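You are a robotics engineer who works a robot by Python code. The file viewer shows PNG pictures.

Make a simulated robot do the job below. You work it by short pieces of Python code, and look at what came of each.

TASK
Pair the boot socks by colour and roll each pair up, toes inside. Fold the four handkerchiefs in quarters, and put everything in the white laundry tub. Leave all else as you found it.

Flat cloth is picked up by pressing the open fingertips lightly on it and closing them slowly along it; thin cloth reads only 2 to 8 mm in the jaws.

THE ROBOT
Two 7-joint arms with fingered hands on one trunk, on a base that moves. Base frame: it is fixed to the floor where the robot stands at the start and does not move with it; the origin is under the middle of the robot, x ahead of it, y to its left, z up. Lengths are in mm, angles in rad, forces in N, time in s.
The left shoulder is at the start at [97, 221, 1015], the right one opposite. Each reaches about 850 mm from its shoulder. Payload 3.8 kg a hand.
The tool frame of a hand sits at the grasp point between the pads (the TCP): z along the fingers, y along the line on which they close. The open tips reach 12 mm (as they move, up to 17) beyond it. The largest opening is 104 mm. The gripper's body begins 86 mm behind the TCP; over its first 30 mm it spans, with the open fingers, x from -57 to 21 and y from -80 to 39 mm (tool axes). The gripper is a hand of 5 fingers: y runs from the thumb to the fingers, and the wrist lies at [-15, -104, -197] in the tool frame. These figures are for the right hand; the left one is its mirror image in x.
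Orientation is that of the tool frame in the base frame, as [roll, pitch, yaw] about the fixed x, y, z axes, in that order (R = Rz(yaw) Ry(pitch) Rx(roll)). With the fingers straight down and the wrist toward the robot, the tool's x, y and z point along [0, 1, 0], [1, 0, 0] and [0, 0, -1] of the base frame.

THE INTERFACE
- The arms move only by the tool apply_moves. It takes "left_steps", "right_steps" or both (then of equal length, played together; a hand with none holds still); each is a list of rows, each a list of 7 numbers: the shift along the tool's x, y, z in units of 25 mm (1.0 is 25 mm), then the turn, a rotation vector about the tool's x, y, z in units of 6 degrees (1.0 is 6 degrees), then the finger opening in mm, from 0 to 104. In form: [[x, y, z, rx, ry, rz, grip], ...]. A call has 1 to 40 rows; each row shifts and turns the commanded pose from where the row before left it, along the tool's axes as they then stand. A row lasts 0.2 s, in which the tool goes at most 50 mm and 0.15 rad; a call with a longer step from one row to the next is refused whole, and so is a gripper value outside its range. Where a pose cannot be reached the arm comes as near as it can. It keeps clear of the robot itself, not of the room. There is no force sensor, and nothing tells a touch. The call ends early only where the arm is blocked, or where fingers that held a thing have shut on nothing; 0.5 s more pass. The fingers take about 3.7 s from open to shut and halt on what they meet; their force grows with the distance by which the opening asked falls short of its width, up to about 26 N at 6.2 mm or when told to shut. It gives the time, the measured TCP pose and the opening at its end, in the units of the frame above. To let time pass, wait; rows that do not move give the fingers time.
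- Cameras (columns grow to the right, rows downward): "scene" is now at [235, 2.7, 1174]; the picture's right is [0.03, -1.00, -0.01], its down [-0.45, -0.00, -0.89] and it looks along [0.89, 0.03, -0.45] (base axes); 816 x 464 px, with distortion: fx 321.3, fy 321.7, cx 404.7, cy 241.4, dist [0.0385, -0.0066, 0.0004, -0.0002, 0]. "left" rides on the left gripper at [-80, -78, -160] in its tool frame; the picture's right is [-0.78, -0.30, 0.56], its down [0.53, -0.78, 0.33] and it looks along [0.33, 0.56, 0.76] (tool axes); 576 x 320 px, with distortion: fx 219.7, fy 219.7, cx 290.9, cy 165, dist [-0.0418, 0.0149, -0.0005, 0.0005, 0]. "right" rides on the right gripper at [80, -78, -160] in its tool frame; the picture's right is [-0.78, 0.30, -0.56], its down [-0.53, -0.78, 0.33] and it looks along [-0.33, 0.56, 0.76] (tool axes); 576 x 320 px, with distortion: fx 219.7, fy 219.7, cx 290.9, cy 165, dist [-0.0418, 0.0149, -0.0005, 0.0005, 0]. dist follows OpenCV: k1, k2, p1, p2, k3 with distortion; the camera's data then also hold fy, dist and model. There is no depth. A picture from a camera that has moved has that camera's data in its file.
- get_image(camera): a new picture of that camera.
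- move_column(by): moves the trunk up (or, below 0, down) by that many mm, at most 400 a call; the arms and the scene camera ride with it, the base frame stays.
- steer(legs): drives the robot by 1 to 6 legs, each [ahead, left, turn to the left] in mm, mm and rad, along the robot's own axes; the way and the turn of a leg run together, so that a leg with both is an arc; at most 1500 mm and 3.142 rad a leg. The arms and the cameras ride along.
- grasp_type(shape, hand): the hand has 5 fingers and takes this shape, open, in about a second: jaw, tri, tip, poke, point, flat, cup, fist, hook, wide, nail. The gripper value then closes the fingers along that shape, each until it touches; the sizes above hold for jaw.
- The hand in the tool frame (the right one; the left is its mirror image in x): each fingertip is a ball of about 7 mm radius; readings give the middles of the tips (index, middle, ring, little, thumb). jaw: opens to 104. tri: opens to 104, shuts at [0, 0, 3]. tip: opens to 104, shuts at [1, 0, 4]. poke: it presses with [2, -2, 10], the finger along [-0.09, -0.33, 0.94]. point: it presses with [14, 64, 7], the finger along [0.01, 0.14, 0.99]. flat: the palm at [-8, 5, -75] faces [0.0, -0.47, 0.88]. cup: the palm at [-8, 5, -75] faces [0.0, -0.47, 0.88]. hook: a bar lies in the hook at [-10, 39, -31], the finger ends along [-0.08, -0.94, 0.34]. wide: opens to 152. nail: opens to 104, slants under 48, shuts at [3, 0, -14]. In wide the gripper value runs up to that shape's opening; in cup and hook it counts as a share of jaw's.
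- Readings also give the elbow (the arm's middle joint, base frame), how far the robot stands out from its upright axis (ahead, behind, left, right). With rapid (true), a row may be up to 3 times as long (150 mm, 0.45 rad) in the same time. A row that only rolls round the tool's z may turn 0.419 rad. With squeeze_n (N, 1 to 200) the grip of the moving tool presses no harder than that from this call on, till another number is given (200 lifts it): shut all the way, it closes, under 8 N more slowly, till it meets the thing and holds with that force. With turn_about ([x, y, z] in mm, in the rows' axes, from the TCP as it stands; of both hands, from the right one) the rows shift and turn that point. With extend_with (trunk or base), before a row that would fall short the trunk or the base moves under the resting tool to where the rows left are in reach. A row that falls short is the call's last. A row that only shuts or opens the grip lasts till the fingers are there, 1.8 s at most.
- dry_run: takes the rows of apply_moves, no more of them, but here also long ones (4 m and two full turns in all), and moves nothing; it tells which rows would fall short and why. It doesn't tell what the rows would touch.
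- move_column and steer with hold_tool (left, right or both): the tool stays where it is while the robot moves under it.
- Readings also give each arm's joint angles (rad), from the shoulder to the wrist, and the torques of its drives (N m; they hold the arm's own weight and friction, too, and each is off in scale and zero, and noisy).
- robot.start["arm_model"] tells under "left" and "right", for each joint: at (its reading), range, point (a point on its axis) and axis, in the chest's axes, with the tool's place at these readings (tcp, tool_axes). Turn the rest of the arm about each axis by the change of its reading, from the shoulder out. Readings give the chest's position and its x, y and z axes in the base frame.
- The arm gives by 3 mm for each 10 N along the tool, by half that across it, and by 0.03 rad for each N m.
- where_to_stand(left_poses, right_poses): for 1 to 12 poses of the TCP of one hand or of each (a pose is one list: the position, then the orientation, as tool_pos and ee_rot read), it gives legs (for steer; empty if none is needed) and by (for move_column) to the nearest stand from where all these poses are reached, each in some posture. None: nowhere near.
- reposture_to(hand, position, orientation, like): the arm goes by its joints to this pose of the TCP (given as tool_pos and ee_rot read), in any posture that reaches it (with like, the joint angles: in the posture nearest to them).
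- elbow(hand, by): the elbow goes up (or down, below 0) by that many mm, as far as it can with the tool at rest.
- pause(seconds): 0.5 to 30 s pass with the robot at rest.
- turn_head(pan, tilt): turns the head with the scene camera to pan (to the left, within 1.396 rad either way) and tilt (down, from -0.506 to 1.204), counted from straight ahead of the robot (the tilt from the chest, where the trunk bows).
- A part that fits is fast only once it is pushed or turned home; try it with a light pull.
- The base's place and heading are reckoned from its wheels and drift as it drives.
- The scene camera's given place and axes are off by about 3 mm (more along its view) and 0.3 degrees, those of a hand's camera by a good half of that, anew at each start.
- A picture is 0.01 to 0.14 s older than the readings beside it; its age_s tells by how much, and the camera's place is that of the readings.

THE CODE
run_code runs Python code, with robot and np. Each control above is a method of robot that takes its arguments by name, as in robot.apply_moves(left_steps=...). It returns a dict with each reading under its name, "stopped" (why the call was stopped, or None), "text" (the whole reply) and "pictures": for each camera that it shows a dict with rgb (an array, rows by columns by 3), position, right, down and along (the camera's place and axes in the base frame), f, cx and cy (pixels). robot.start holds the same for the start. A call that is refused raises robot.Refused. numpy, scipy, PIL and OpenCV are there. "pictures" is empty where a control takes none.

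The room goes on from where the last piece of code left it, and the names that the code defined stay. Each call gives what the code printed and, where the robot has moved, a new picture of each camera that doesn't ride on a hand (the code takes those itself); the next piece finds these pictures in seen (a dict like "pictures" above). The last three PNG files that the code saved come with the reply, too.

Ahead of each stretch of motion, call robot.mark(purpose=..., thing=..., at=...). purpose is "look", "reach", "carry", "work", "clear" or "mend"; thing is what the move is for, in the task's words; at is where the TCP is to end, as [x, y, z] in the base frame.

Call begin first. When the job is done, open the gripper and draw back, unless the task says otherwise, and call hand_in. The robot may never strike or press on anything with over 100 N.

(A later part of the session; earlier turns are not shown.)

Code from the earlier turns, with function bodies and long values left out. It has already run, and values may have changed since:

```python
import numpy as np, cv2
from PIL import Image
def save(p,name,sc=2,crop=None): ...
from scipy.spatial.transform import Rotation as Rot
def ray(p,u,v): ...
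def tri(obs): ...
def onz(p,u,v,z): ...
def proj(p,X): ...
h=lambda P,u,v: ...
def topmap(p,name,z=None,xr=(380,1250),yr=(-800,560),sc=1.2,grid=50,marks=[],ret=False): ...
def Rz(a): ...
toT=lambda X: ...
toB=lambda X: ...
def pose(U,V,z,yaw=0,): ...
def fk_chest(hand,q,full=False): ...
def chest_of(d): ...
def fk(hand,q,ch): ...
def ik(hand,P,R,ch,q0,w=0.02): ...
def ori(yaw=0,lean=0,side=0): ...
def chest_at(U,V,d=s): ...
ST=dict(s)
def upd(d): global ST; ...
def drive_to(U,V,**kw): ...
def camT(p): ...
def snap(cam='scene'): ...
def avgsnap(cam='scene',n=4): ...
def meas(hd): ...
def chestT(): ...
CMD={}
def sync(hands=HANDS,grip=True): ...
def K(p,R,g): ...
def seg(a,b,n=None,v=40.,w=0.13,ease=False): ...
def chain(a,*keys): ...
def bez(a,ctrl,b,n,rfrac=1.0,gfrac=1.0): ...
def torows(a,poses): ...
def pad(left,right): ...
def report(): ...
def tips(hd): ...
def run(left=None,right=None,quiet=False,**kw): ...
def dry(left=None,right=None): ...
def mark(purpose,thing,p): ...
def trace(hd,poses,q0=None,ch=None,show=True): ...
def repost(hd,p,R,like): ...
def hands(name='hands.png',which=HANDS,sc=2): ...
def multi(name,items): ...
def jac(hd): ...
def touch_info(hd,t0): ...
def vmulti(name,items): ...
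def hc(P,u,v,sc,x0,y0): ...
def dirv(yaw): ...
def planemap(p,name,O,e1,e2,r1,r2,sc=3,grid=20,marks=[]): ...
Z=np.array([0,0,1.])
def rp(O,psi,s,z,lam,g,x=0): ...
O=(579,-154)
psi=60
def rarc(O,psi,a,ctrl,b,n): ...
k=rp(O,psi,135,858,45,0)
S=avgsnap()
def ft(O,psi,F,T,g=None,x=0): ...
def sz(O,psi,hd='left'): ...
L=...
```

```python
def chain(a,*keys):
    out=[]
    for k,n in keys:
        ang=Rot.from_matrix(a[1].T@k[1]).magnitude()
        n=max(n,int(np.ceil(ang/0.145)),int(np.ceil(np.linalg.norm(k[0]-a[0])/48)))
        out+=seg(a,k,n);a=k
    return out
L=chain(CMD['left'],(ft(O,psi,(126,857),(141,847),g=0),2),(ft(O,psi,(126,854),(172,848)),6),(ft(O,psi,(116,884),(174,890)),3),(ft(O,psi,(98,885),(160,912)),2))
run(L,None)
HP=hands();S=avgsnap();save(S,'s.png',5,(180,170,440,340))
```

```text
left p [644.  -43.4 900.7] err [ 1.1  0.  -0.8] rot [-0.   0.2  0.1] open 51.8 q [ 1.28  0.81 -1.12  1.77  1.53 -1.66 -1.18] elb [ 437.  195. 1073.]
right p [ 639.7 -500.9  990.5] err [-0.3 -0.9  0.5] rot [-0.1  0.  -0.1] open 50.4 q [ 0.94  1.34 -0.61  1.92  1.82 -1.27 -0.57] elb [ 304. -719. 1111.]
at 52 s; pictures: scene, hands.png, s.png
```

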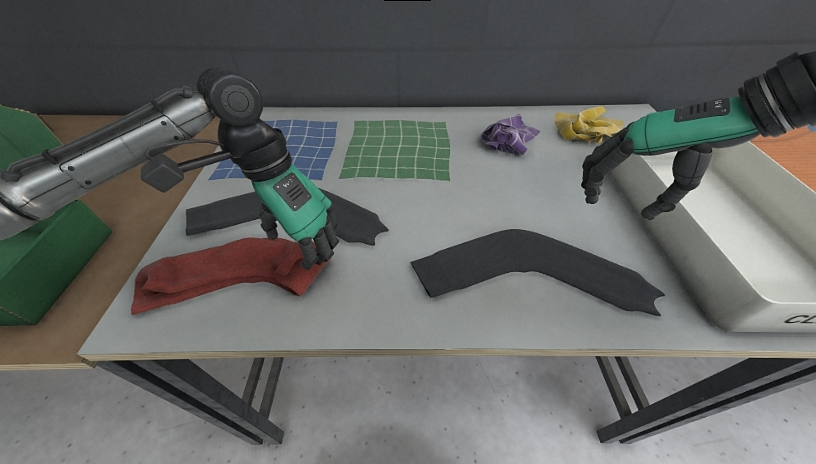

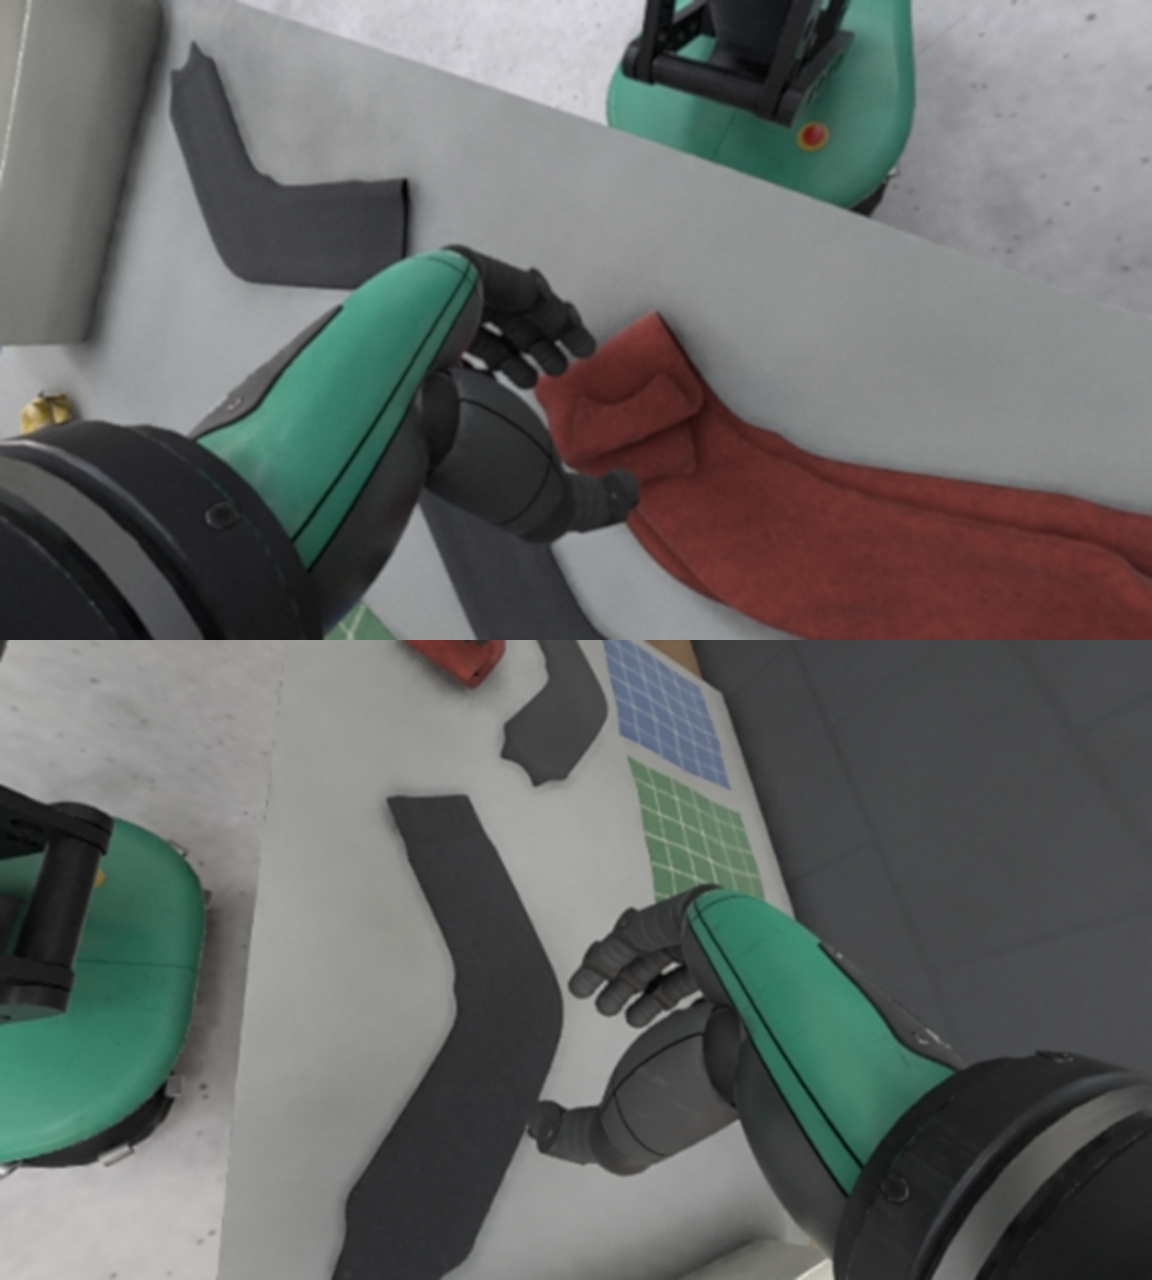

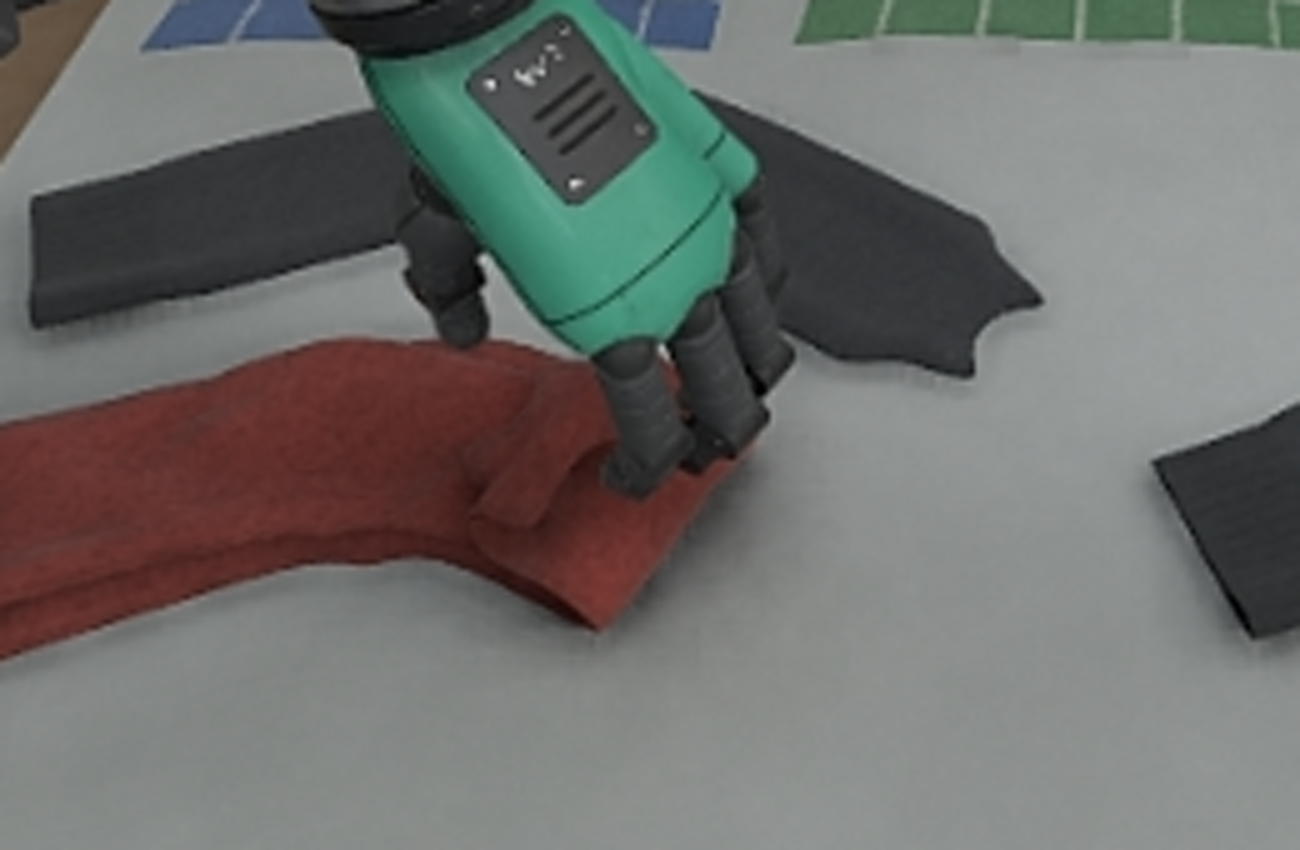

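```python
def rollview(O,psi,s0,s1,z=842,cams=None,name='m.png',sc=3.2):
    cams=cams or [HP['left'],S];ims=[]
    for i,c in enumerate(cams):
        planemap(c,f'/tmp/p{i}.jpg',np.array([O[0],O[1],z]),-dirv(psi),dirv(psi-90),(-s1,-s0),(-80,80),sc=sc);ims.append(Image.open(f'/tmp/p{i}.jpg').copy())
    I=Image.new('RGB',(ims[0].width,sum(a.height for a in ims)))
    for i,a in enumerate(ims):I.paste(a,(0,i*a.height))
    I.save(name)
rollview(O,psi,60,400)
def insx(X,O,psi):
    X=X-np.array([O[0],O[1],0]);return np.array([X@dirv(psi),X@dirv(psi-90),X[2]]).round(1)
for n,o in dict(rear=[hc(S,597,628,5,180,170),h(HP['left'],658,312)],toetip=[hc(S,530,527,5,180,170),h(HP['left'],662,374)],t2=[hc(S,472,512,5,180,170),h(HP['left'],703,405)]).items():
    X,e=tri(o);print(n,insx(X,O,psi),e)
```

```text
rear [ 97.6 -35.9 838.6] [0.1, 0.1]
toetip [128.5 -24.9 859.3] [0.1, 0.1]
t2 [151.  -31.3 856.7] [2.4, 2.4]
at 52 s; pictures: m.png
```

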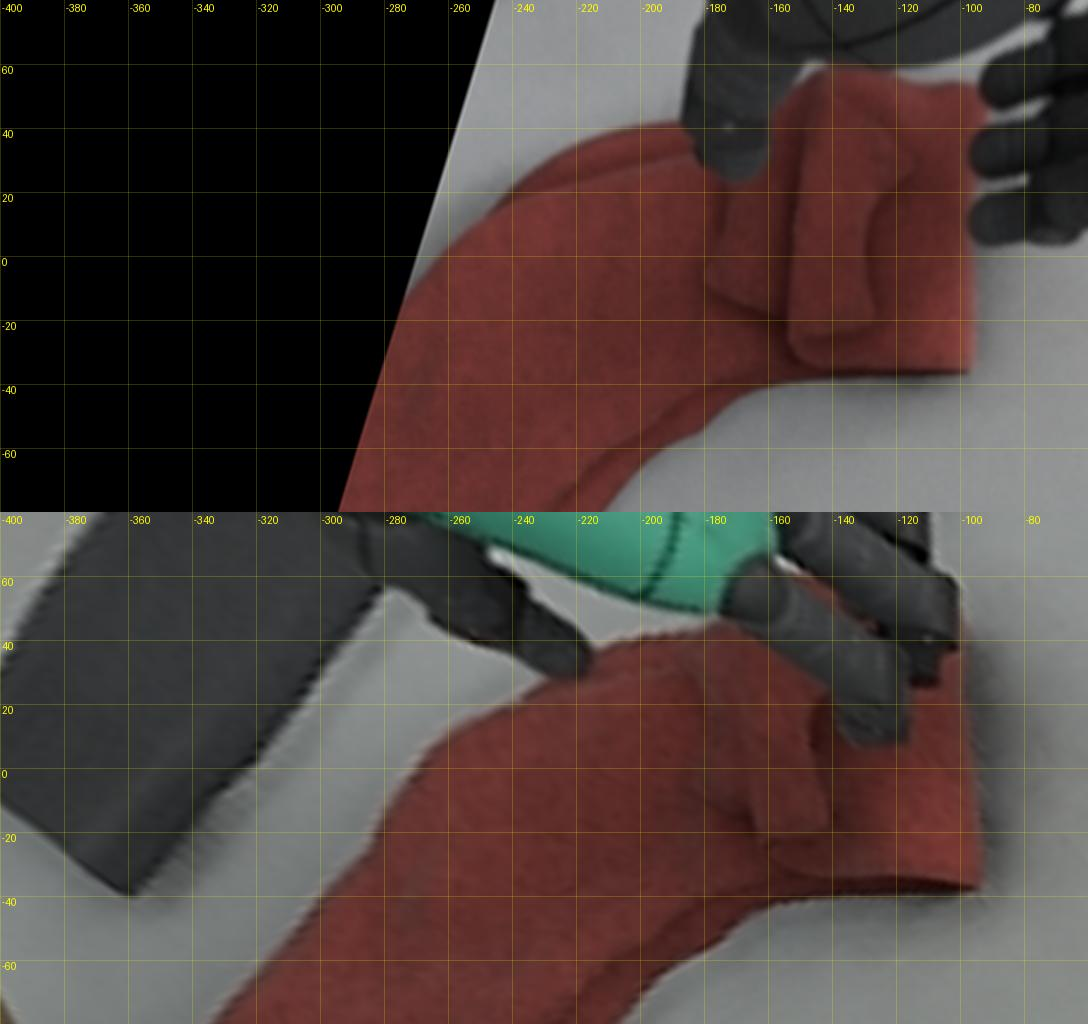

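```python
k=ft(O,psi,(117,837),(139,865),g=0,x=3)
mark('work','red pair of boot socks',k[0])
L=chain(CMD['left'],(ft(O,psi,(84,850),(150,890),x=3),3),(ft(O,psi,(86,837),(150,876),x=3),2),(ft(O,psi,(113,837),(141,867),x=3),7),(k,3))+[k]
dry(L)
run(L,None,squeeze_n=8)
print(ST['left_fingertips'],sz(O,psi))
HP=hands();S=avgsnap();save(S,'s.png',5,(180,170,440,340))
```

```text
every row is in reach
left fingertips at the last pose, as now bent (base frame): [[630.0, 72.0, 824.0], [646.0, 67.0, 823.0], [660.0, 59.0, 826.0], [672.0, 44.0, 832.0], [648.0, 109.0, 878.0]]
left p [644.6 -48.6 854.3] err [ 0.3 -1.7  1.3] rot [-0.6  0.2 -0.2] open 15.1 q [ 1.3   0.67 -1.38  1.87  1.04 -1.75 -0.95] elb [ 460.  160. 1059.]
right p [ 639.1 -501.1  990.6] err [-0.9 -1.1  0.6] rot [-0.1 -0.1 -0.1] open 50.4 q [ 0.94  1.34 -0.61  1.92  1.82 -1.27 -0.57] elb [ 304. -719. 1111.]
[[-6.3, 11.1, 2.8], [10.3, 10.5, 2.1], [26.7, 10.9, 0.5], [41.6, 13.6, -11.9], [-0.8, -9.3, 0.9]] [[119.3, 843.9], [119.1, 844.8], [130.6, 861.0]]
at 56 s; pictures: scene, hands.png, s.png
```

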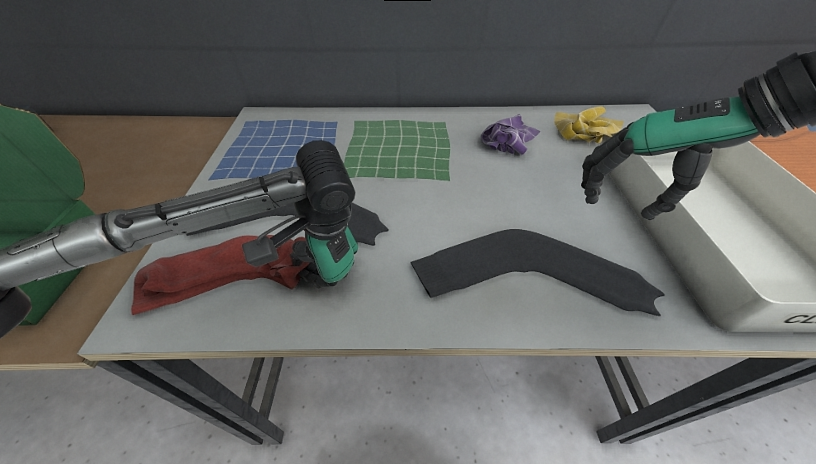

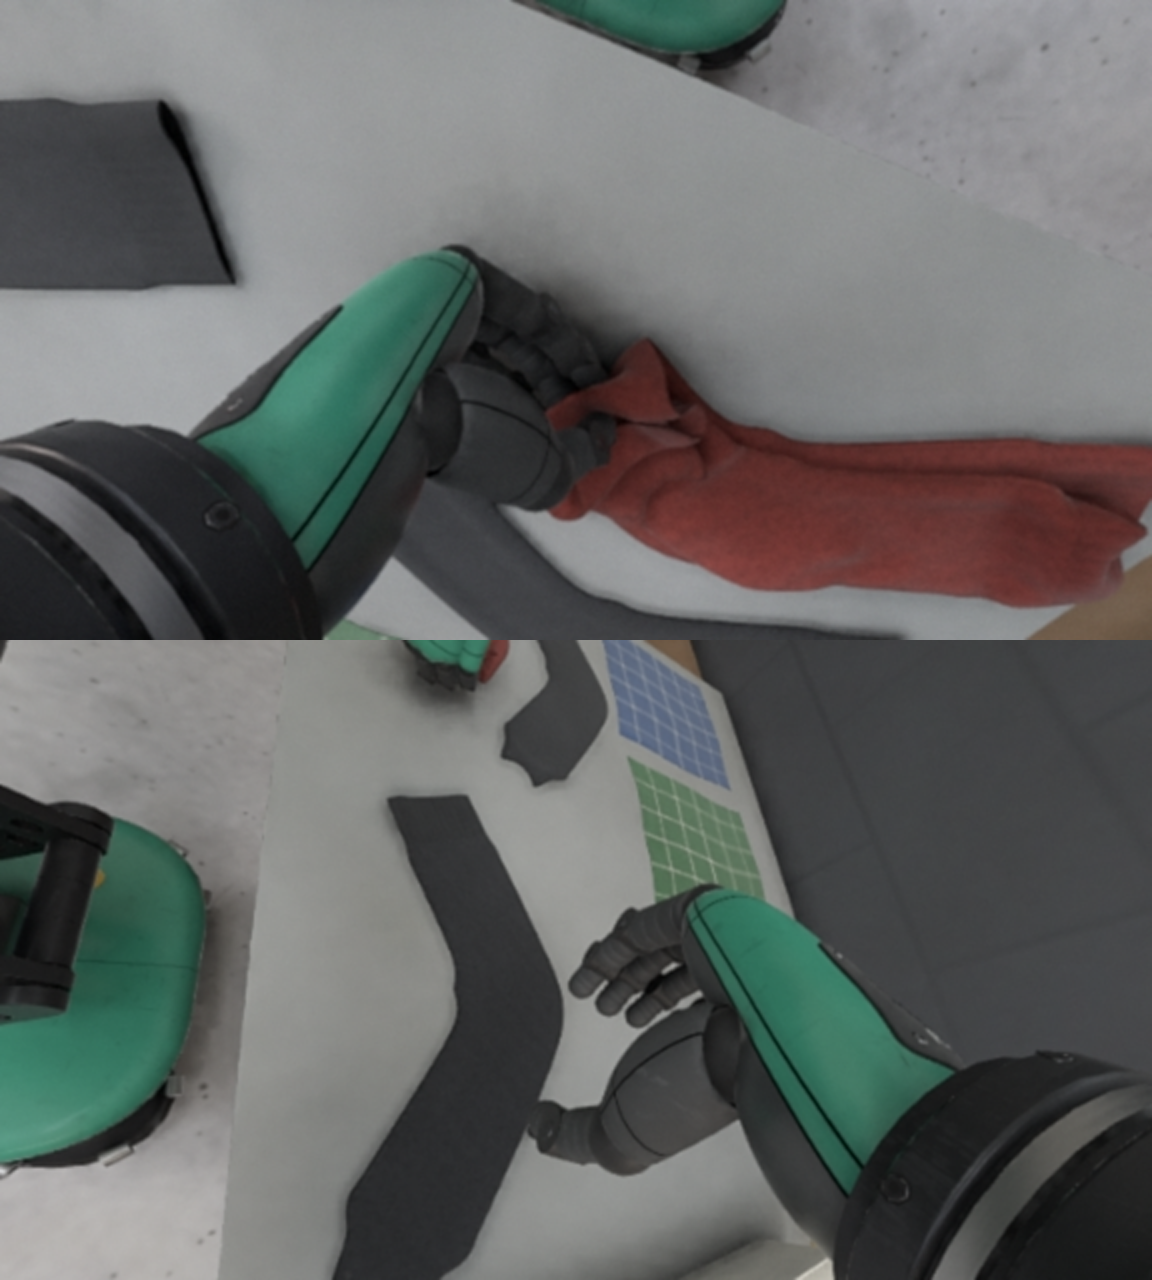

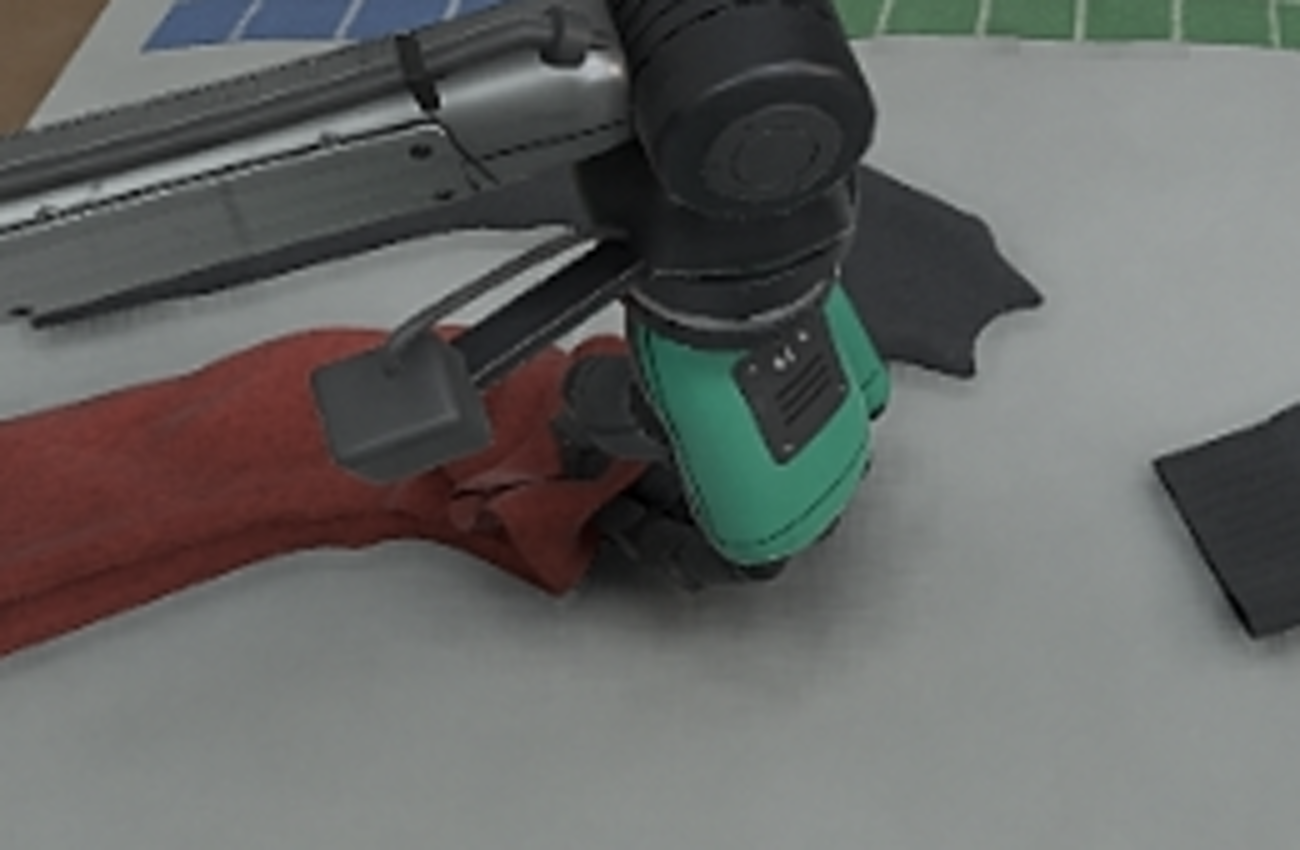

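```python
save(HP['left'],'a.png',6,(240,130,440,290))
km=rp((657,-17),72,0,876,-3,0)
L=bez(CMD['left'],[np.array([646,-42,872])],km,7)
run(L,None)
print(ST['left_fingertips'])
HP=hands();S=avgsnap();save(S,'s.png',5,(180,170,440,340));save(HP['left'],'b.png',6,(240,130,440,290))
```

```text
left p [657.8 -16.4 875. ] err [ 0.8  0.6 -1. ] rot [ 0.  -0.   0.2] open 10.1 q [ 1.12  0.9  -0.99  1.57  1.8  -1.52 -1.32] elb [ 407.  216. 1057.]
right p [ 639.6 -500.7  990.5] err [-0.4 -0.7  0.5] rot [-0.1  0.  -0.1] open 50.4 q [ 0.93  1.34 -0.61  1.91  1.82 -1.27 -0.58] elb [ 304. -719. 1111.]
[[-5.5, 10.0, 2.9], [11.9, 11.3, 2.6], [27.1, 5.7, 0.3], [42.7, 7.4, -12.2], [0.4, -7.9, 1.0]]
at 58 s; pictures: scene, hands.png, s.png, b.png
```

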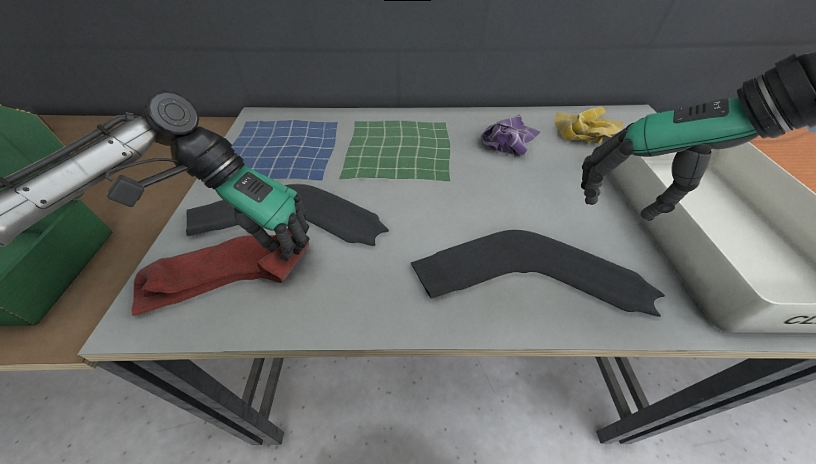

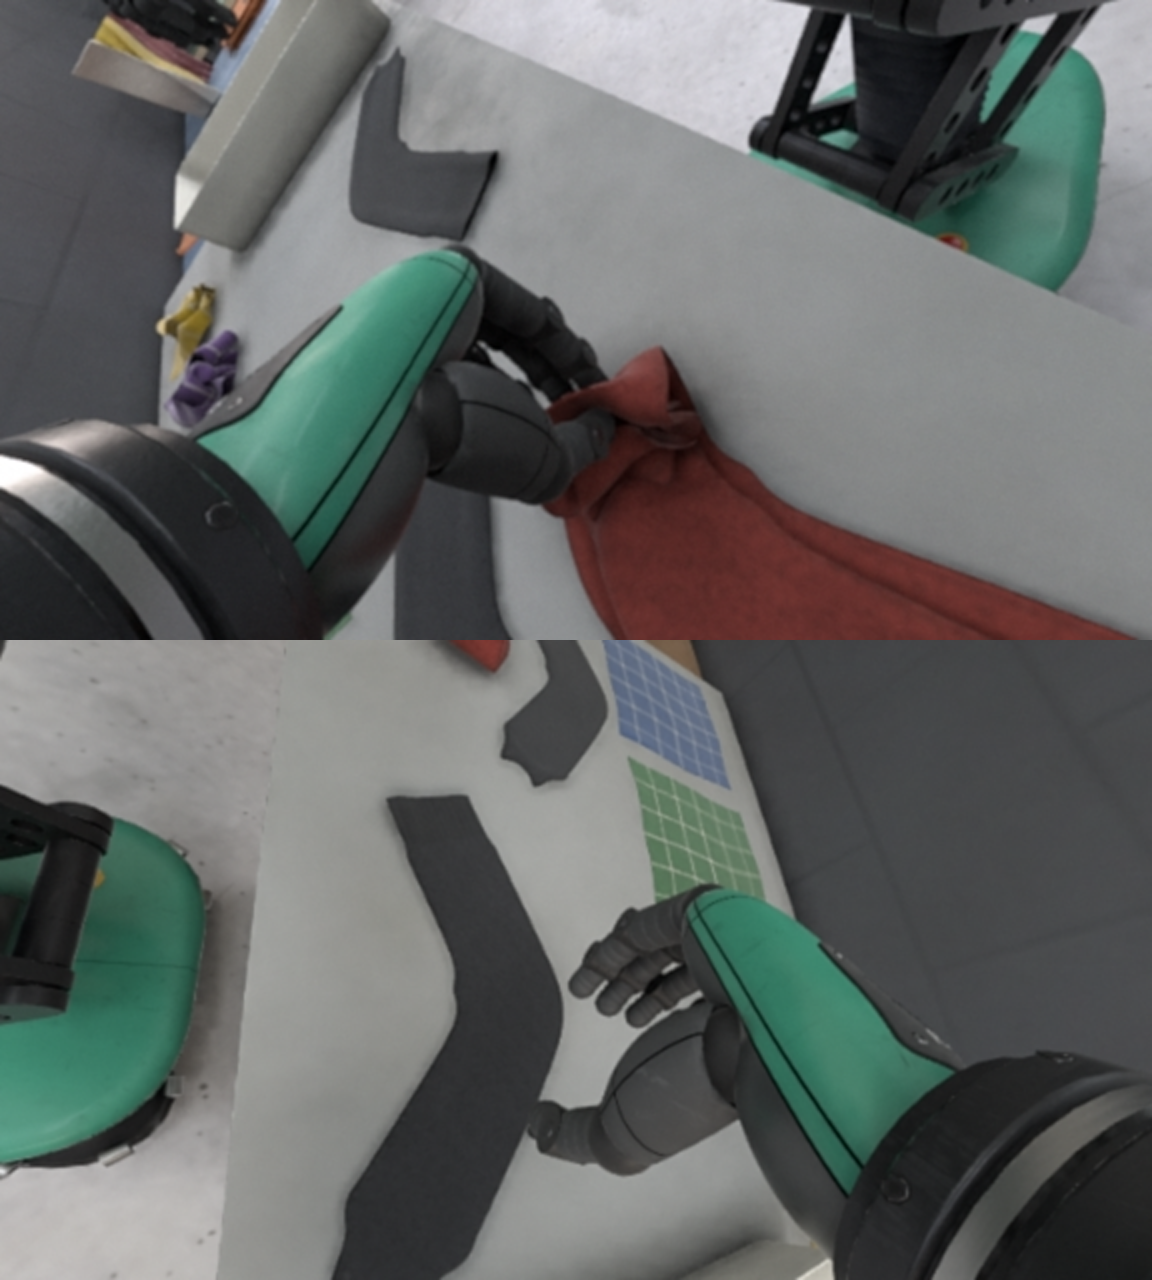

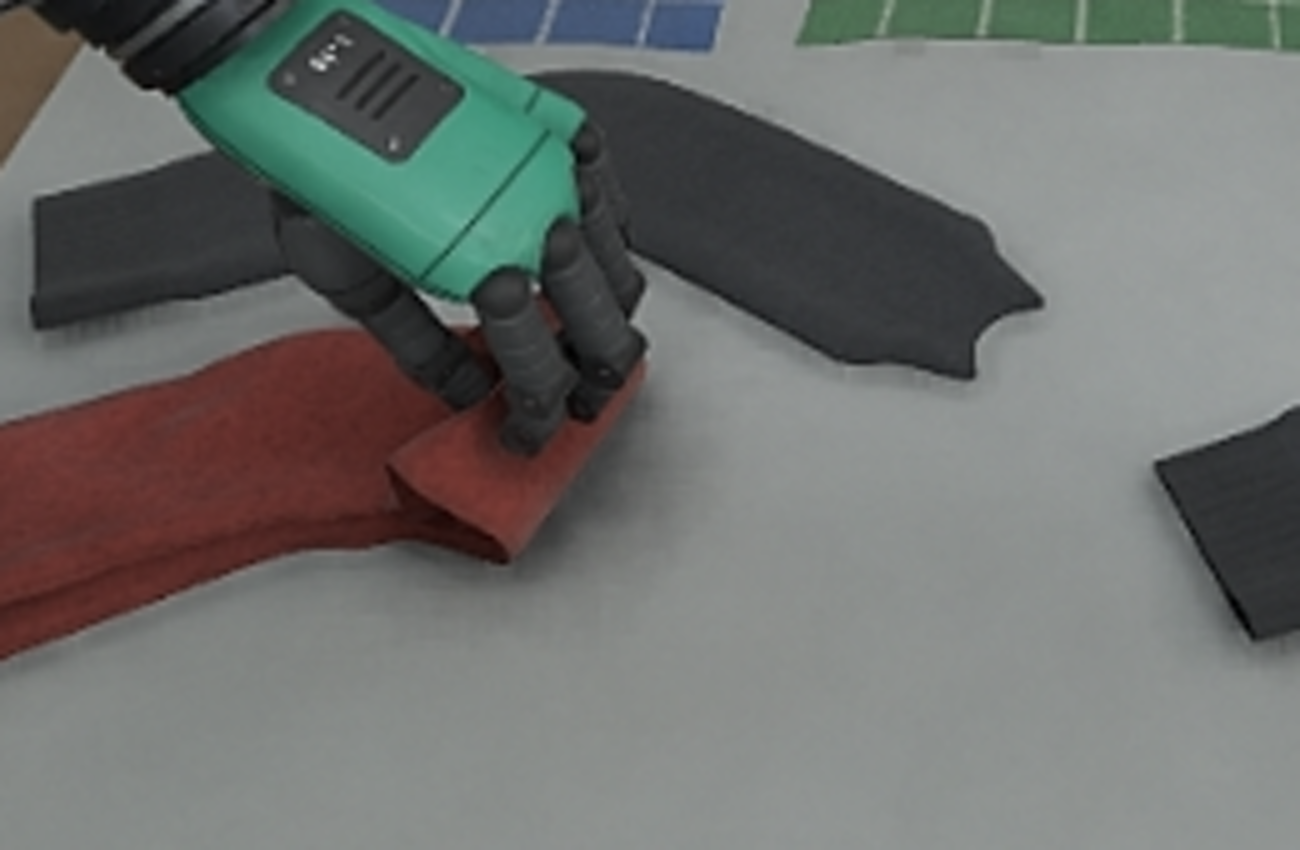

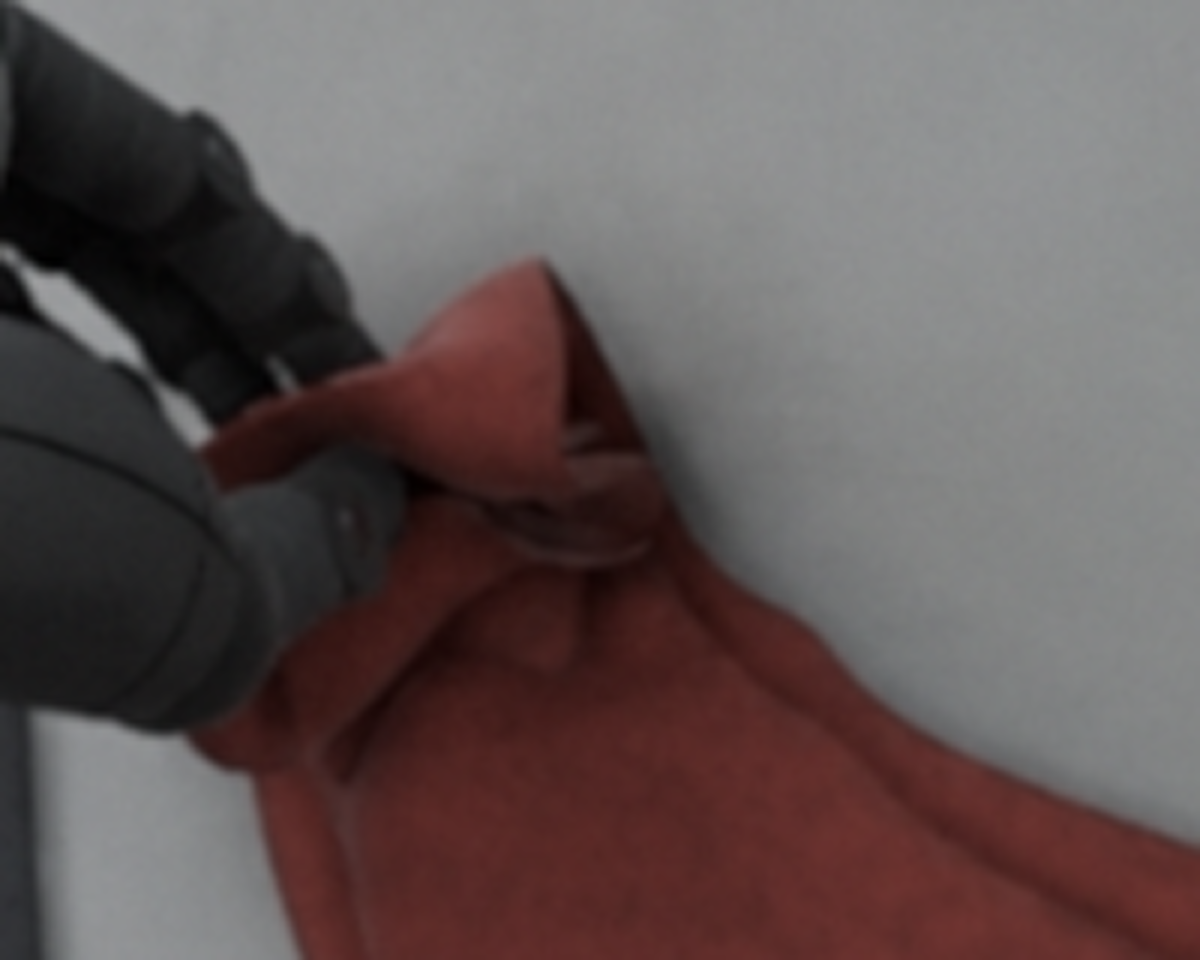

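```python
O2=(665,20);psi2=84
k=rp(O2,psi2,0,866,45,0)
mark('work','red pair of boot socks',k[0])
L=bez(CMD['left'],[np.array([663,5,880])],k,7)
dry(L);run(L,None)
print(sz(O2,psi2))
HP=hands();S=avgsnap();save(S,'s.png',5,(140,170,400,340));save(HP['left'],'b.png',6,(240,130,440,290))
```

```text
every row is in reach
left fingertips at the last pose, as now bent (base frame): [[642.0, 147.0, 871.0], [659.0, 148.0, 871.0], [675.0, 155.0, 870.0], [690.0, 164.0, 880.0], [647.0, 161.0, 859.0]]
left p [665.6  20.4 865.6] err [ 0.6  0.4 -0.4] rot [-0.   0.   0.1] open 9.7 q [ 0.84  0.84 -0.74  1.03  2.47 -1.64 -1.77] elb [ 382.  208. 1006.]
right p [ 639.7 -500.7  990.6] err [-0.3 -0.7  0.6] rot [-0.1 -0.1 -0.1] open 50.4 q [ 0.94  1.34 -0.61  1.92  1.83 -1.27 -0.57] elb [ 304. -719. 1110.]
[[-8.7, 870.6], [-9.3, 871.8], [4.6, 860.2]]
at 60 s; pictures: scene, hands.png, s.png, b.png
```

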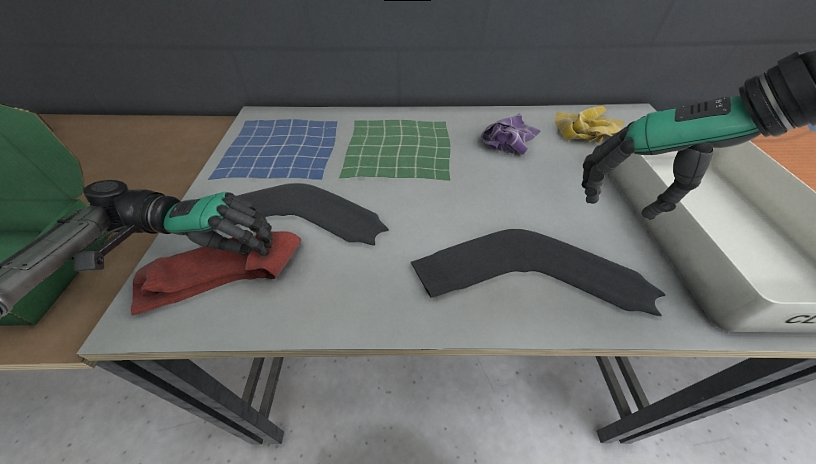

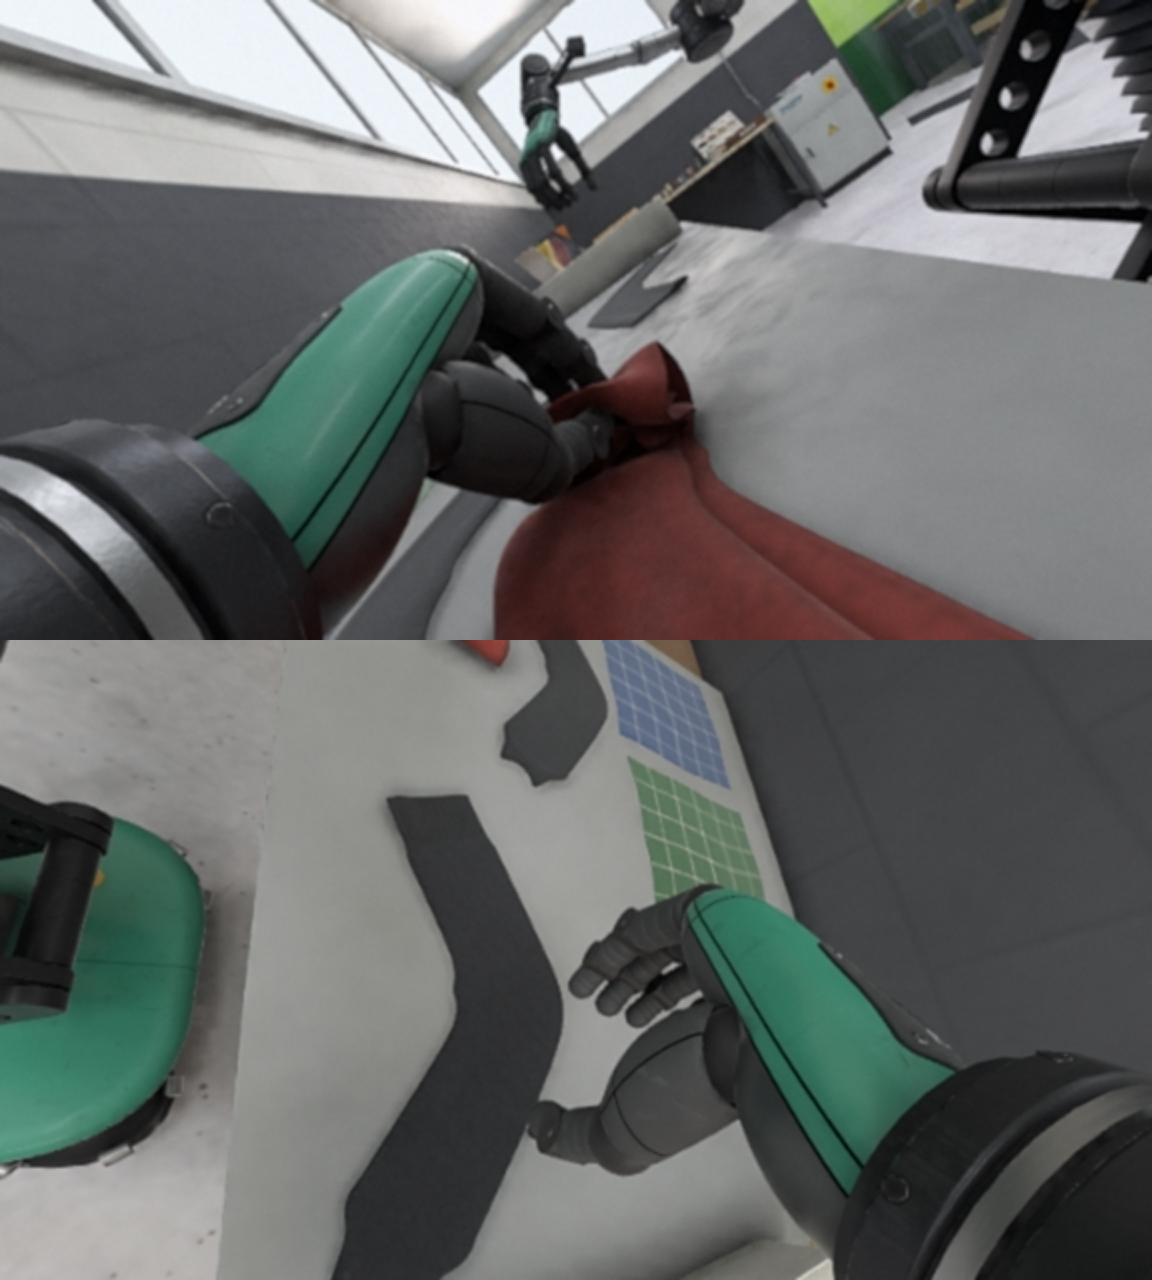

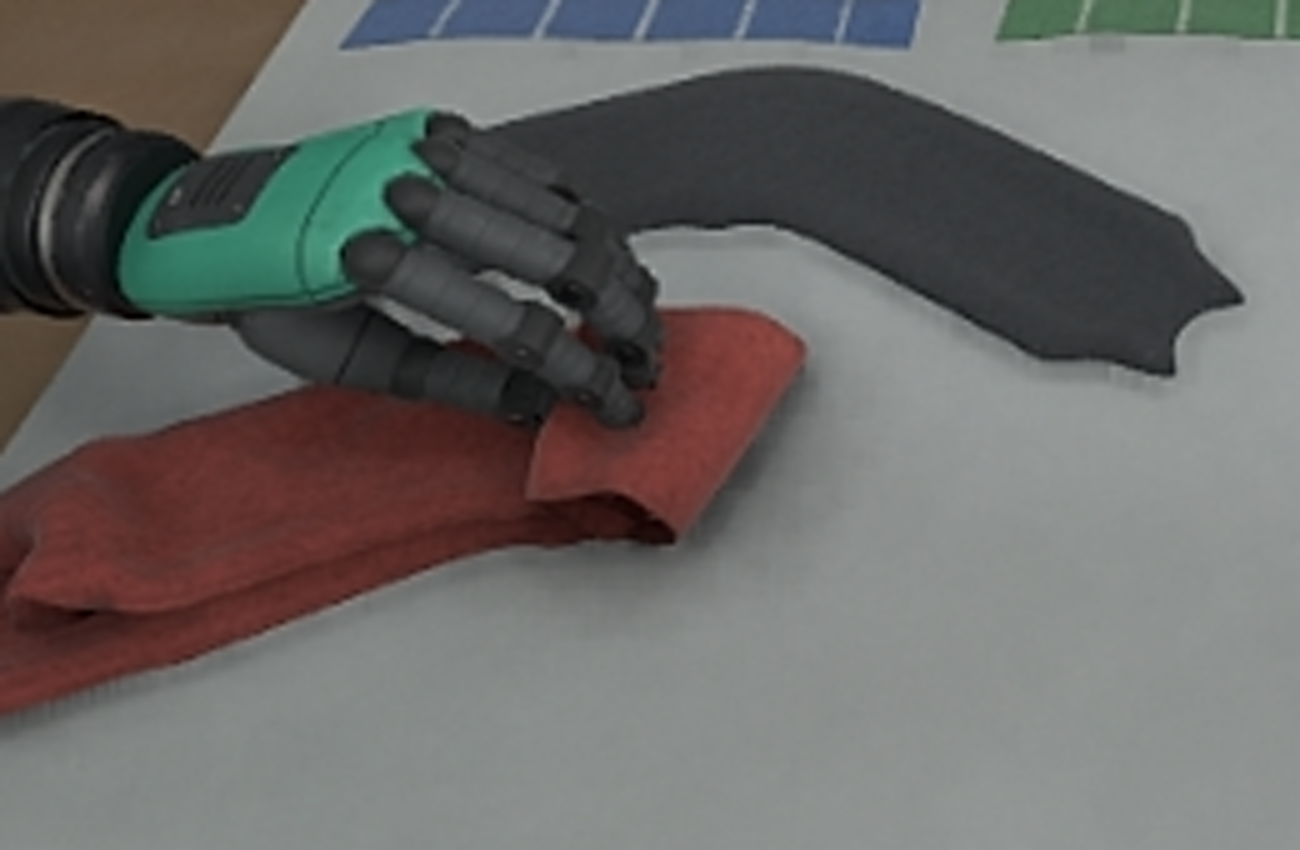

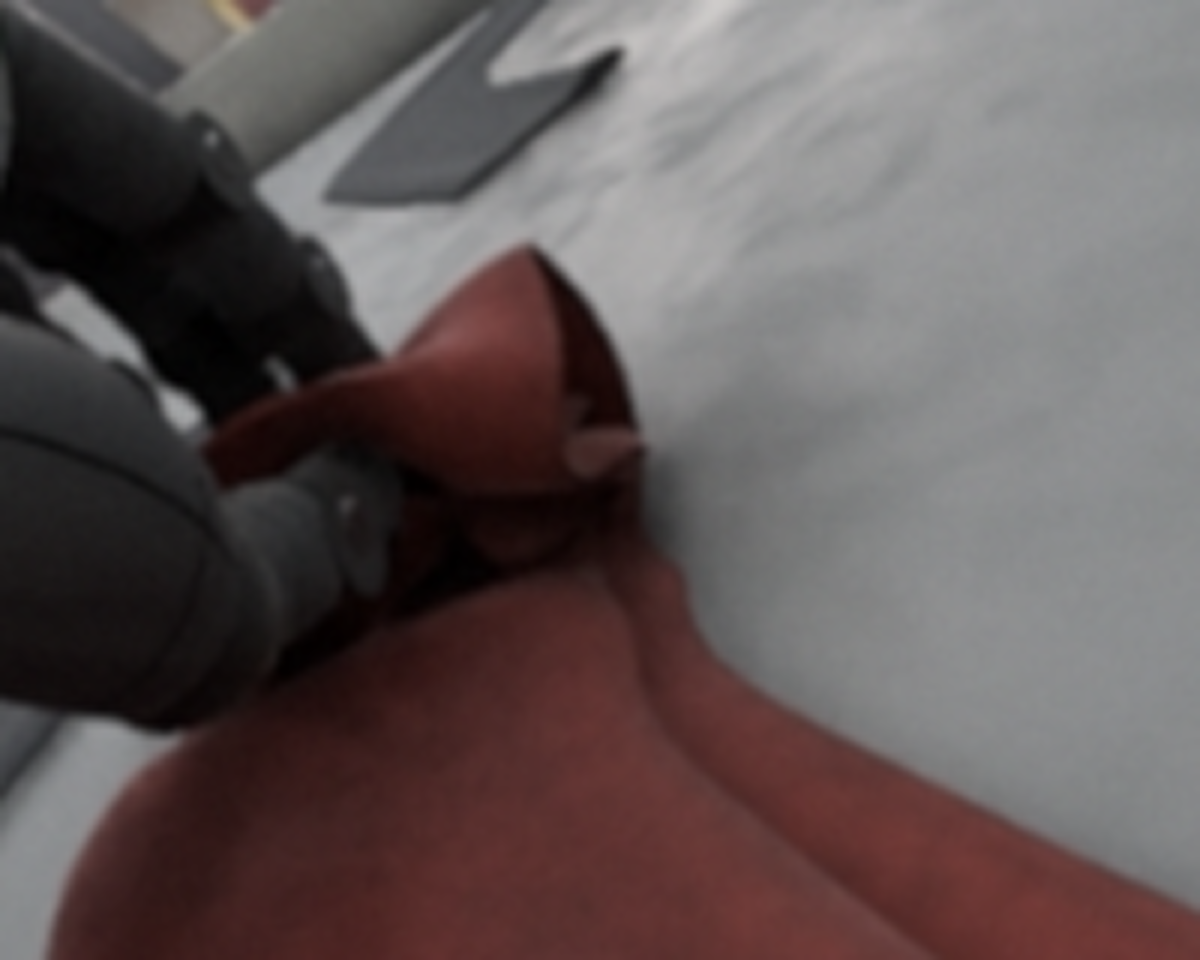

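```python
O,psi=O2,psi2
mark('clear','red pair of boot socks',ft(O,psi,(-40,895),(25,920))[0])
L=chain(CMD['left'],(ft(O,psi,(-3,861),(12,849),g=0),2),(ft(O,psi,(-1,858),(46,849)),6),(ft(O,psi,(-14,892),(46,896)),3),(ft(O,psi,(-40,895),(25,920)),2))
run(L,None)
HP=hands();S=avgsnap();save(S,'s.png',5,(140,170,400,340));rollview(O,psi,-80,240,z=848)
```

```text
left p [664.9  11.1 910.2] err [ 0.8 -0.3 -0.4] rot [-0.   0.   0.4] open 54.4 q [ 1.24  0.92 -1.04  1.7   1.55 -1.6  -0.96] elb [ 413.  220. 1079.]
right p [ 639.7 -501.2  990.3] err [-0.3 -1.2  0.3] rot [-0.1  0.  -0.1] open 50.4 q [ 0.93  1.33 -0.61  1.91  1.82 -1.27 -0.58] elb [ 304. -719. 1112.]
at 63 s; pictures: scene, hands.png, s.png, m.png
```

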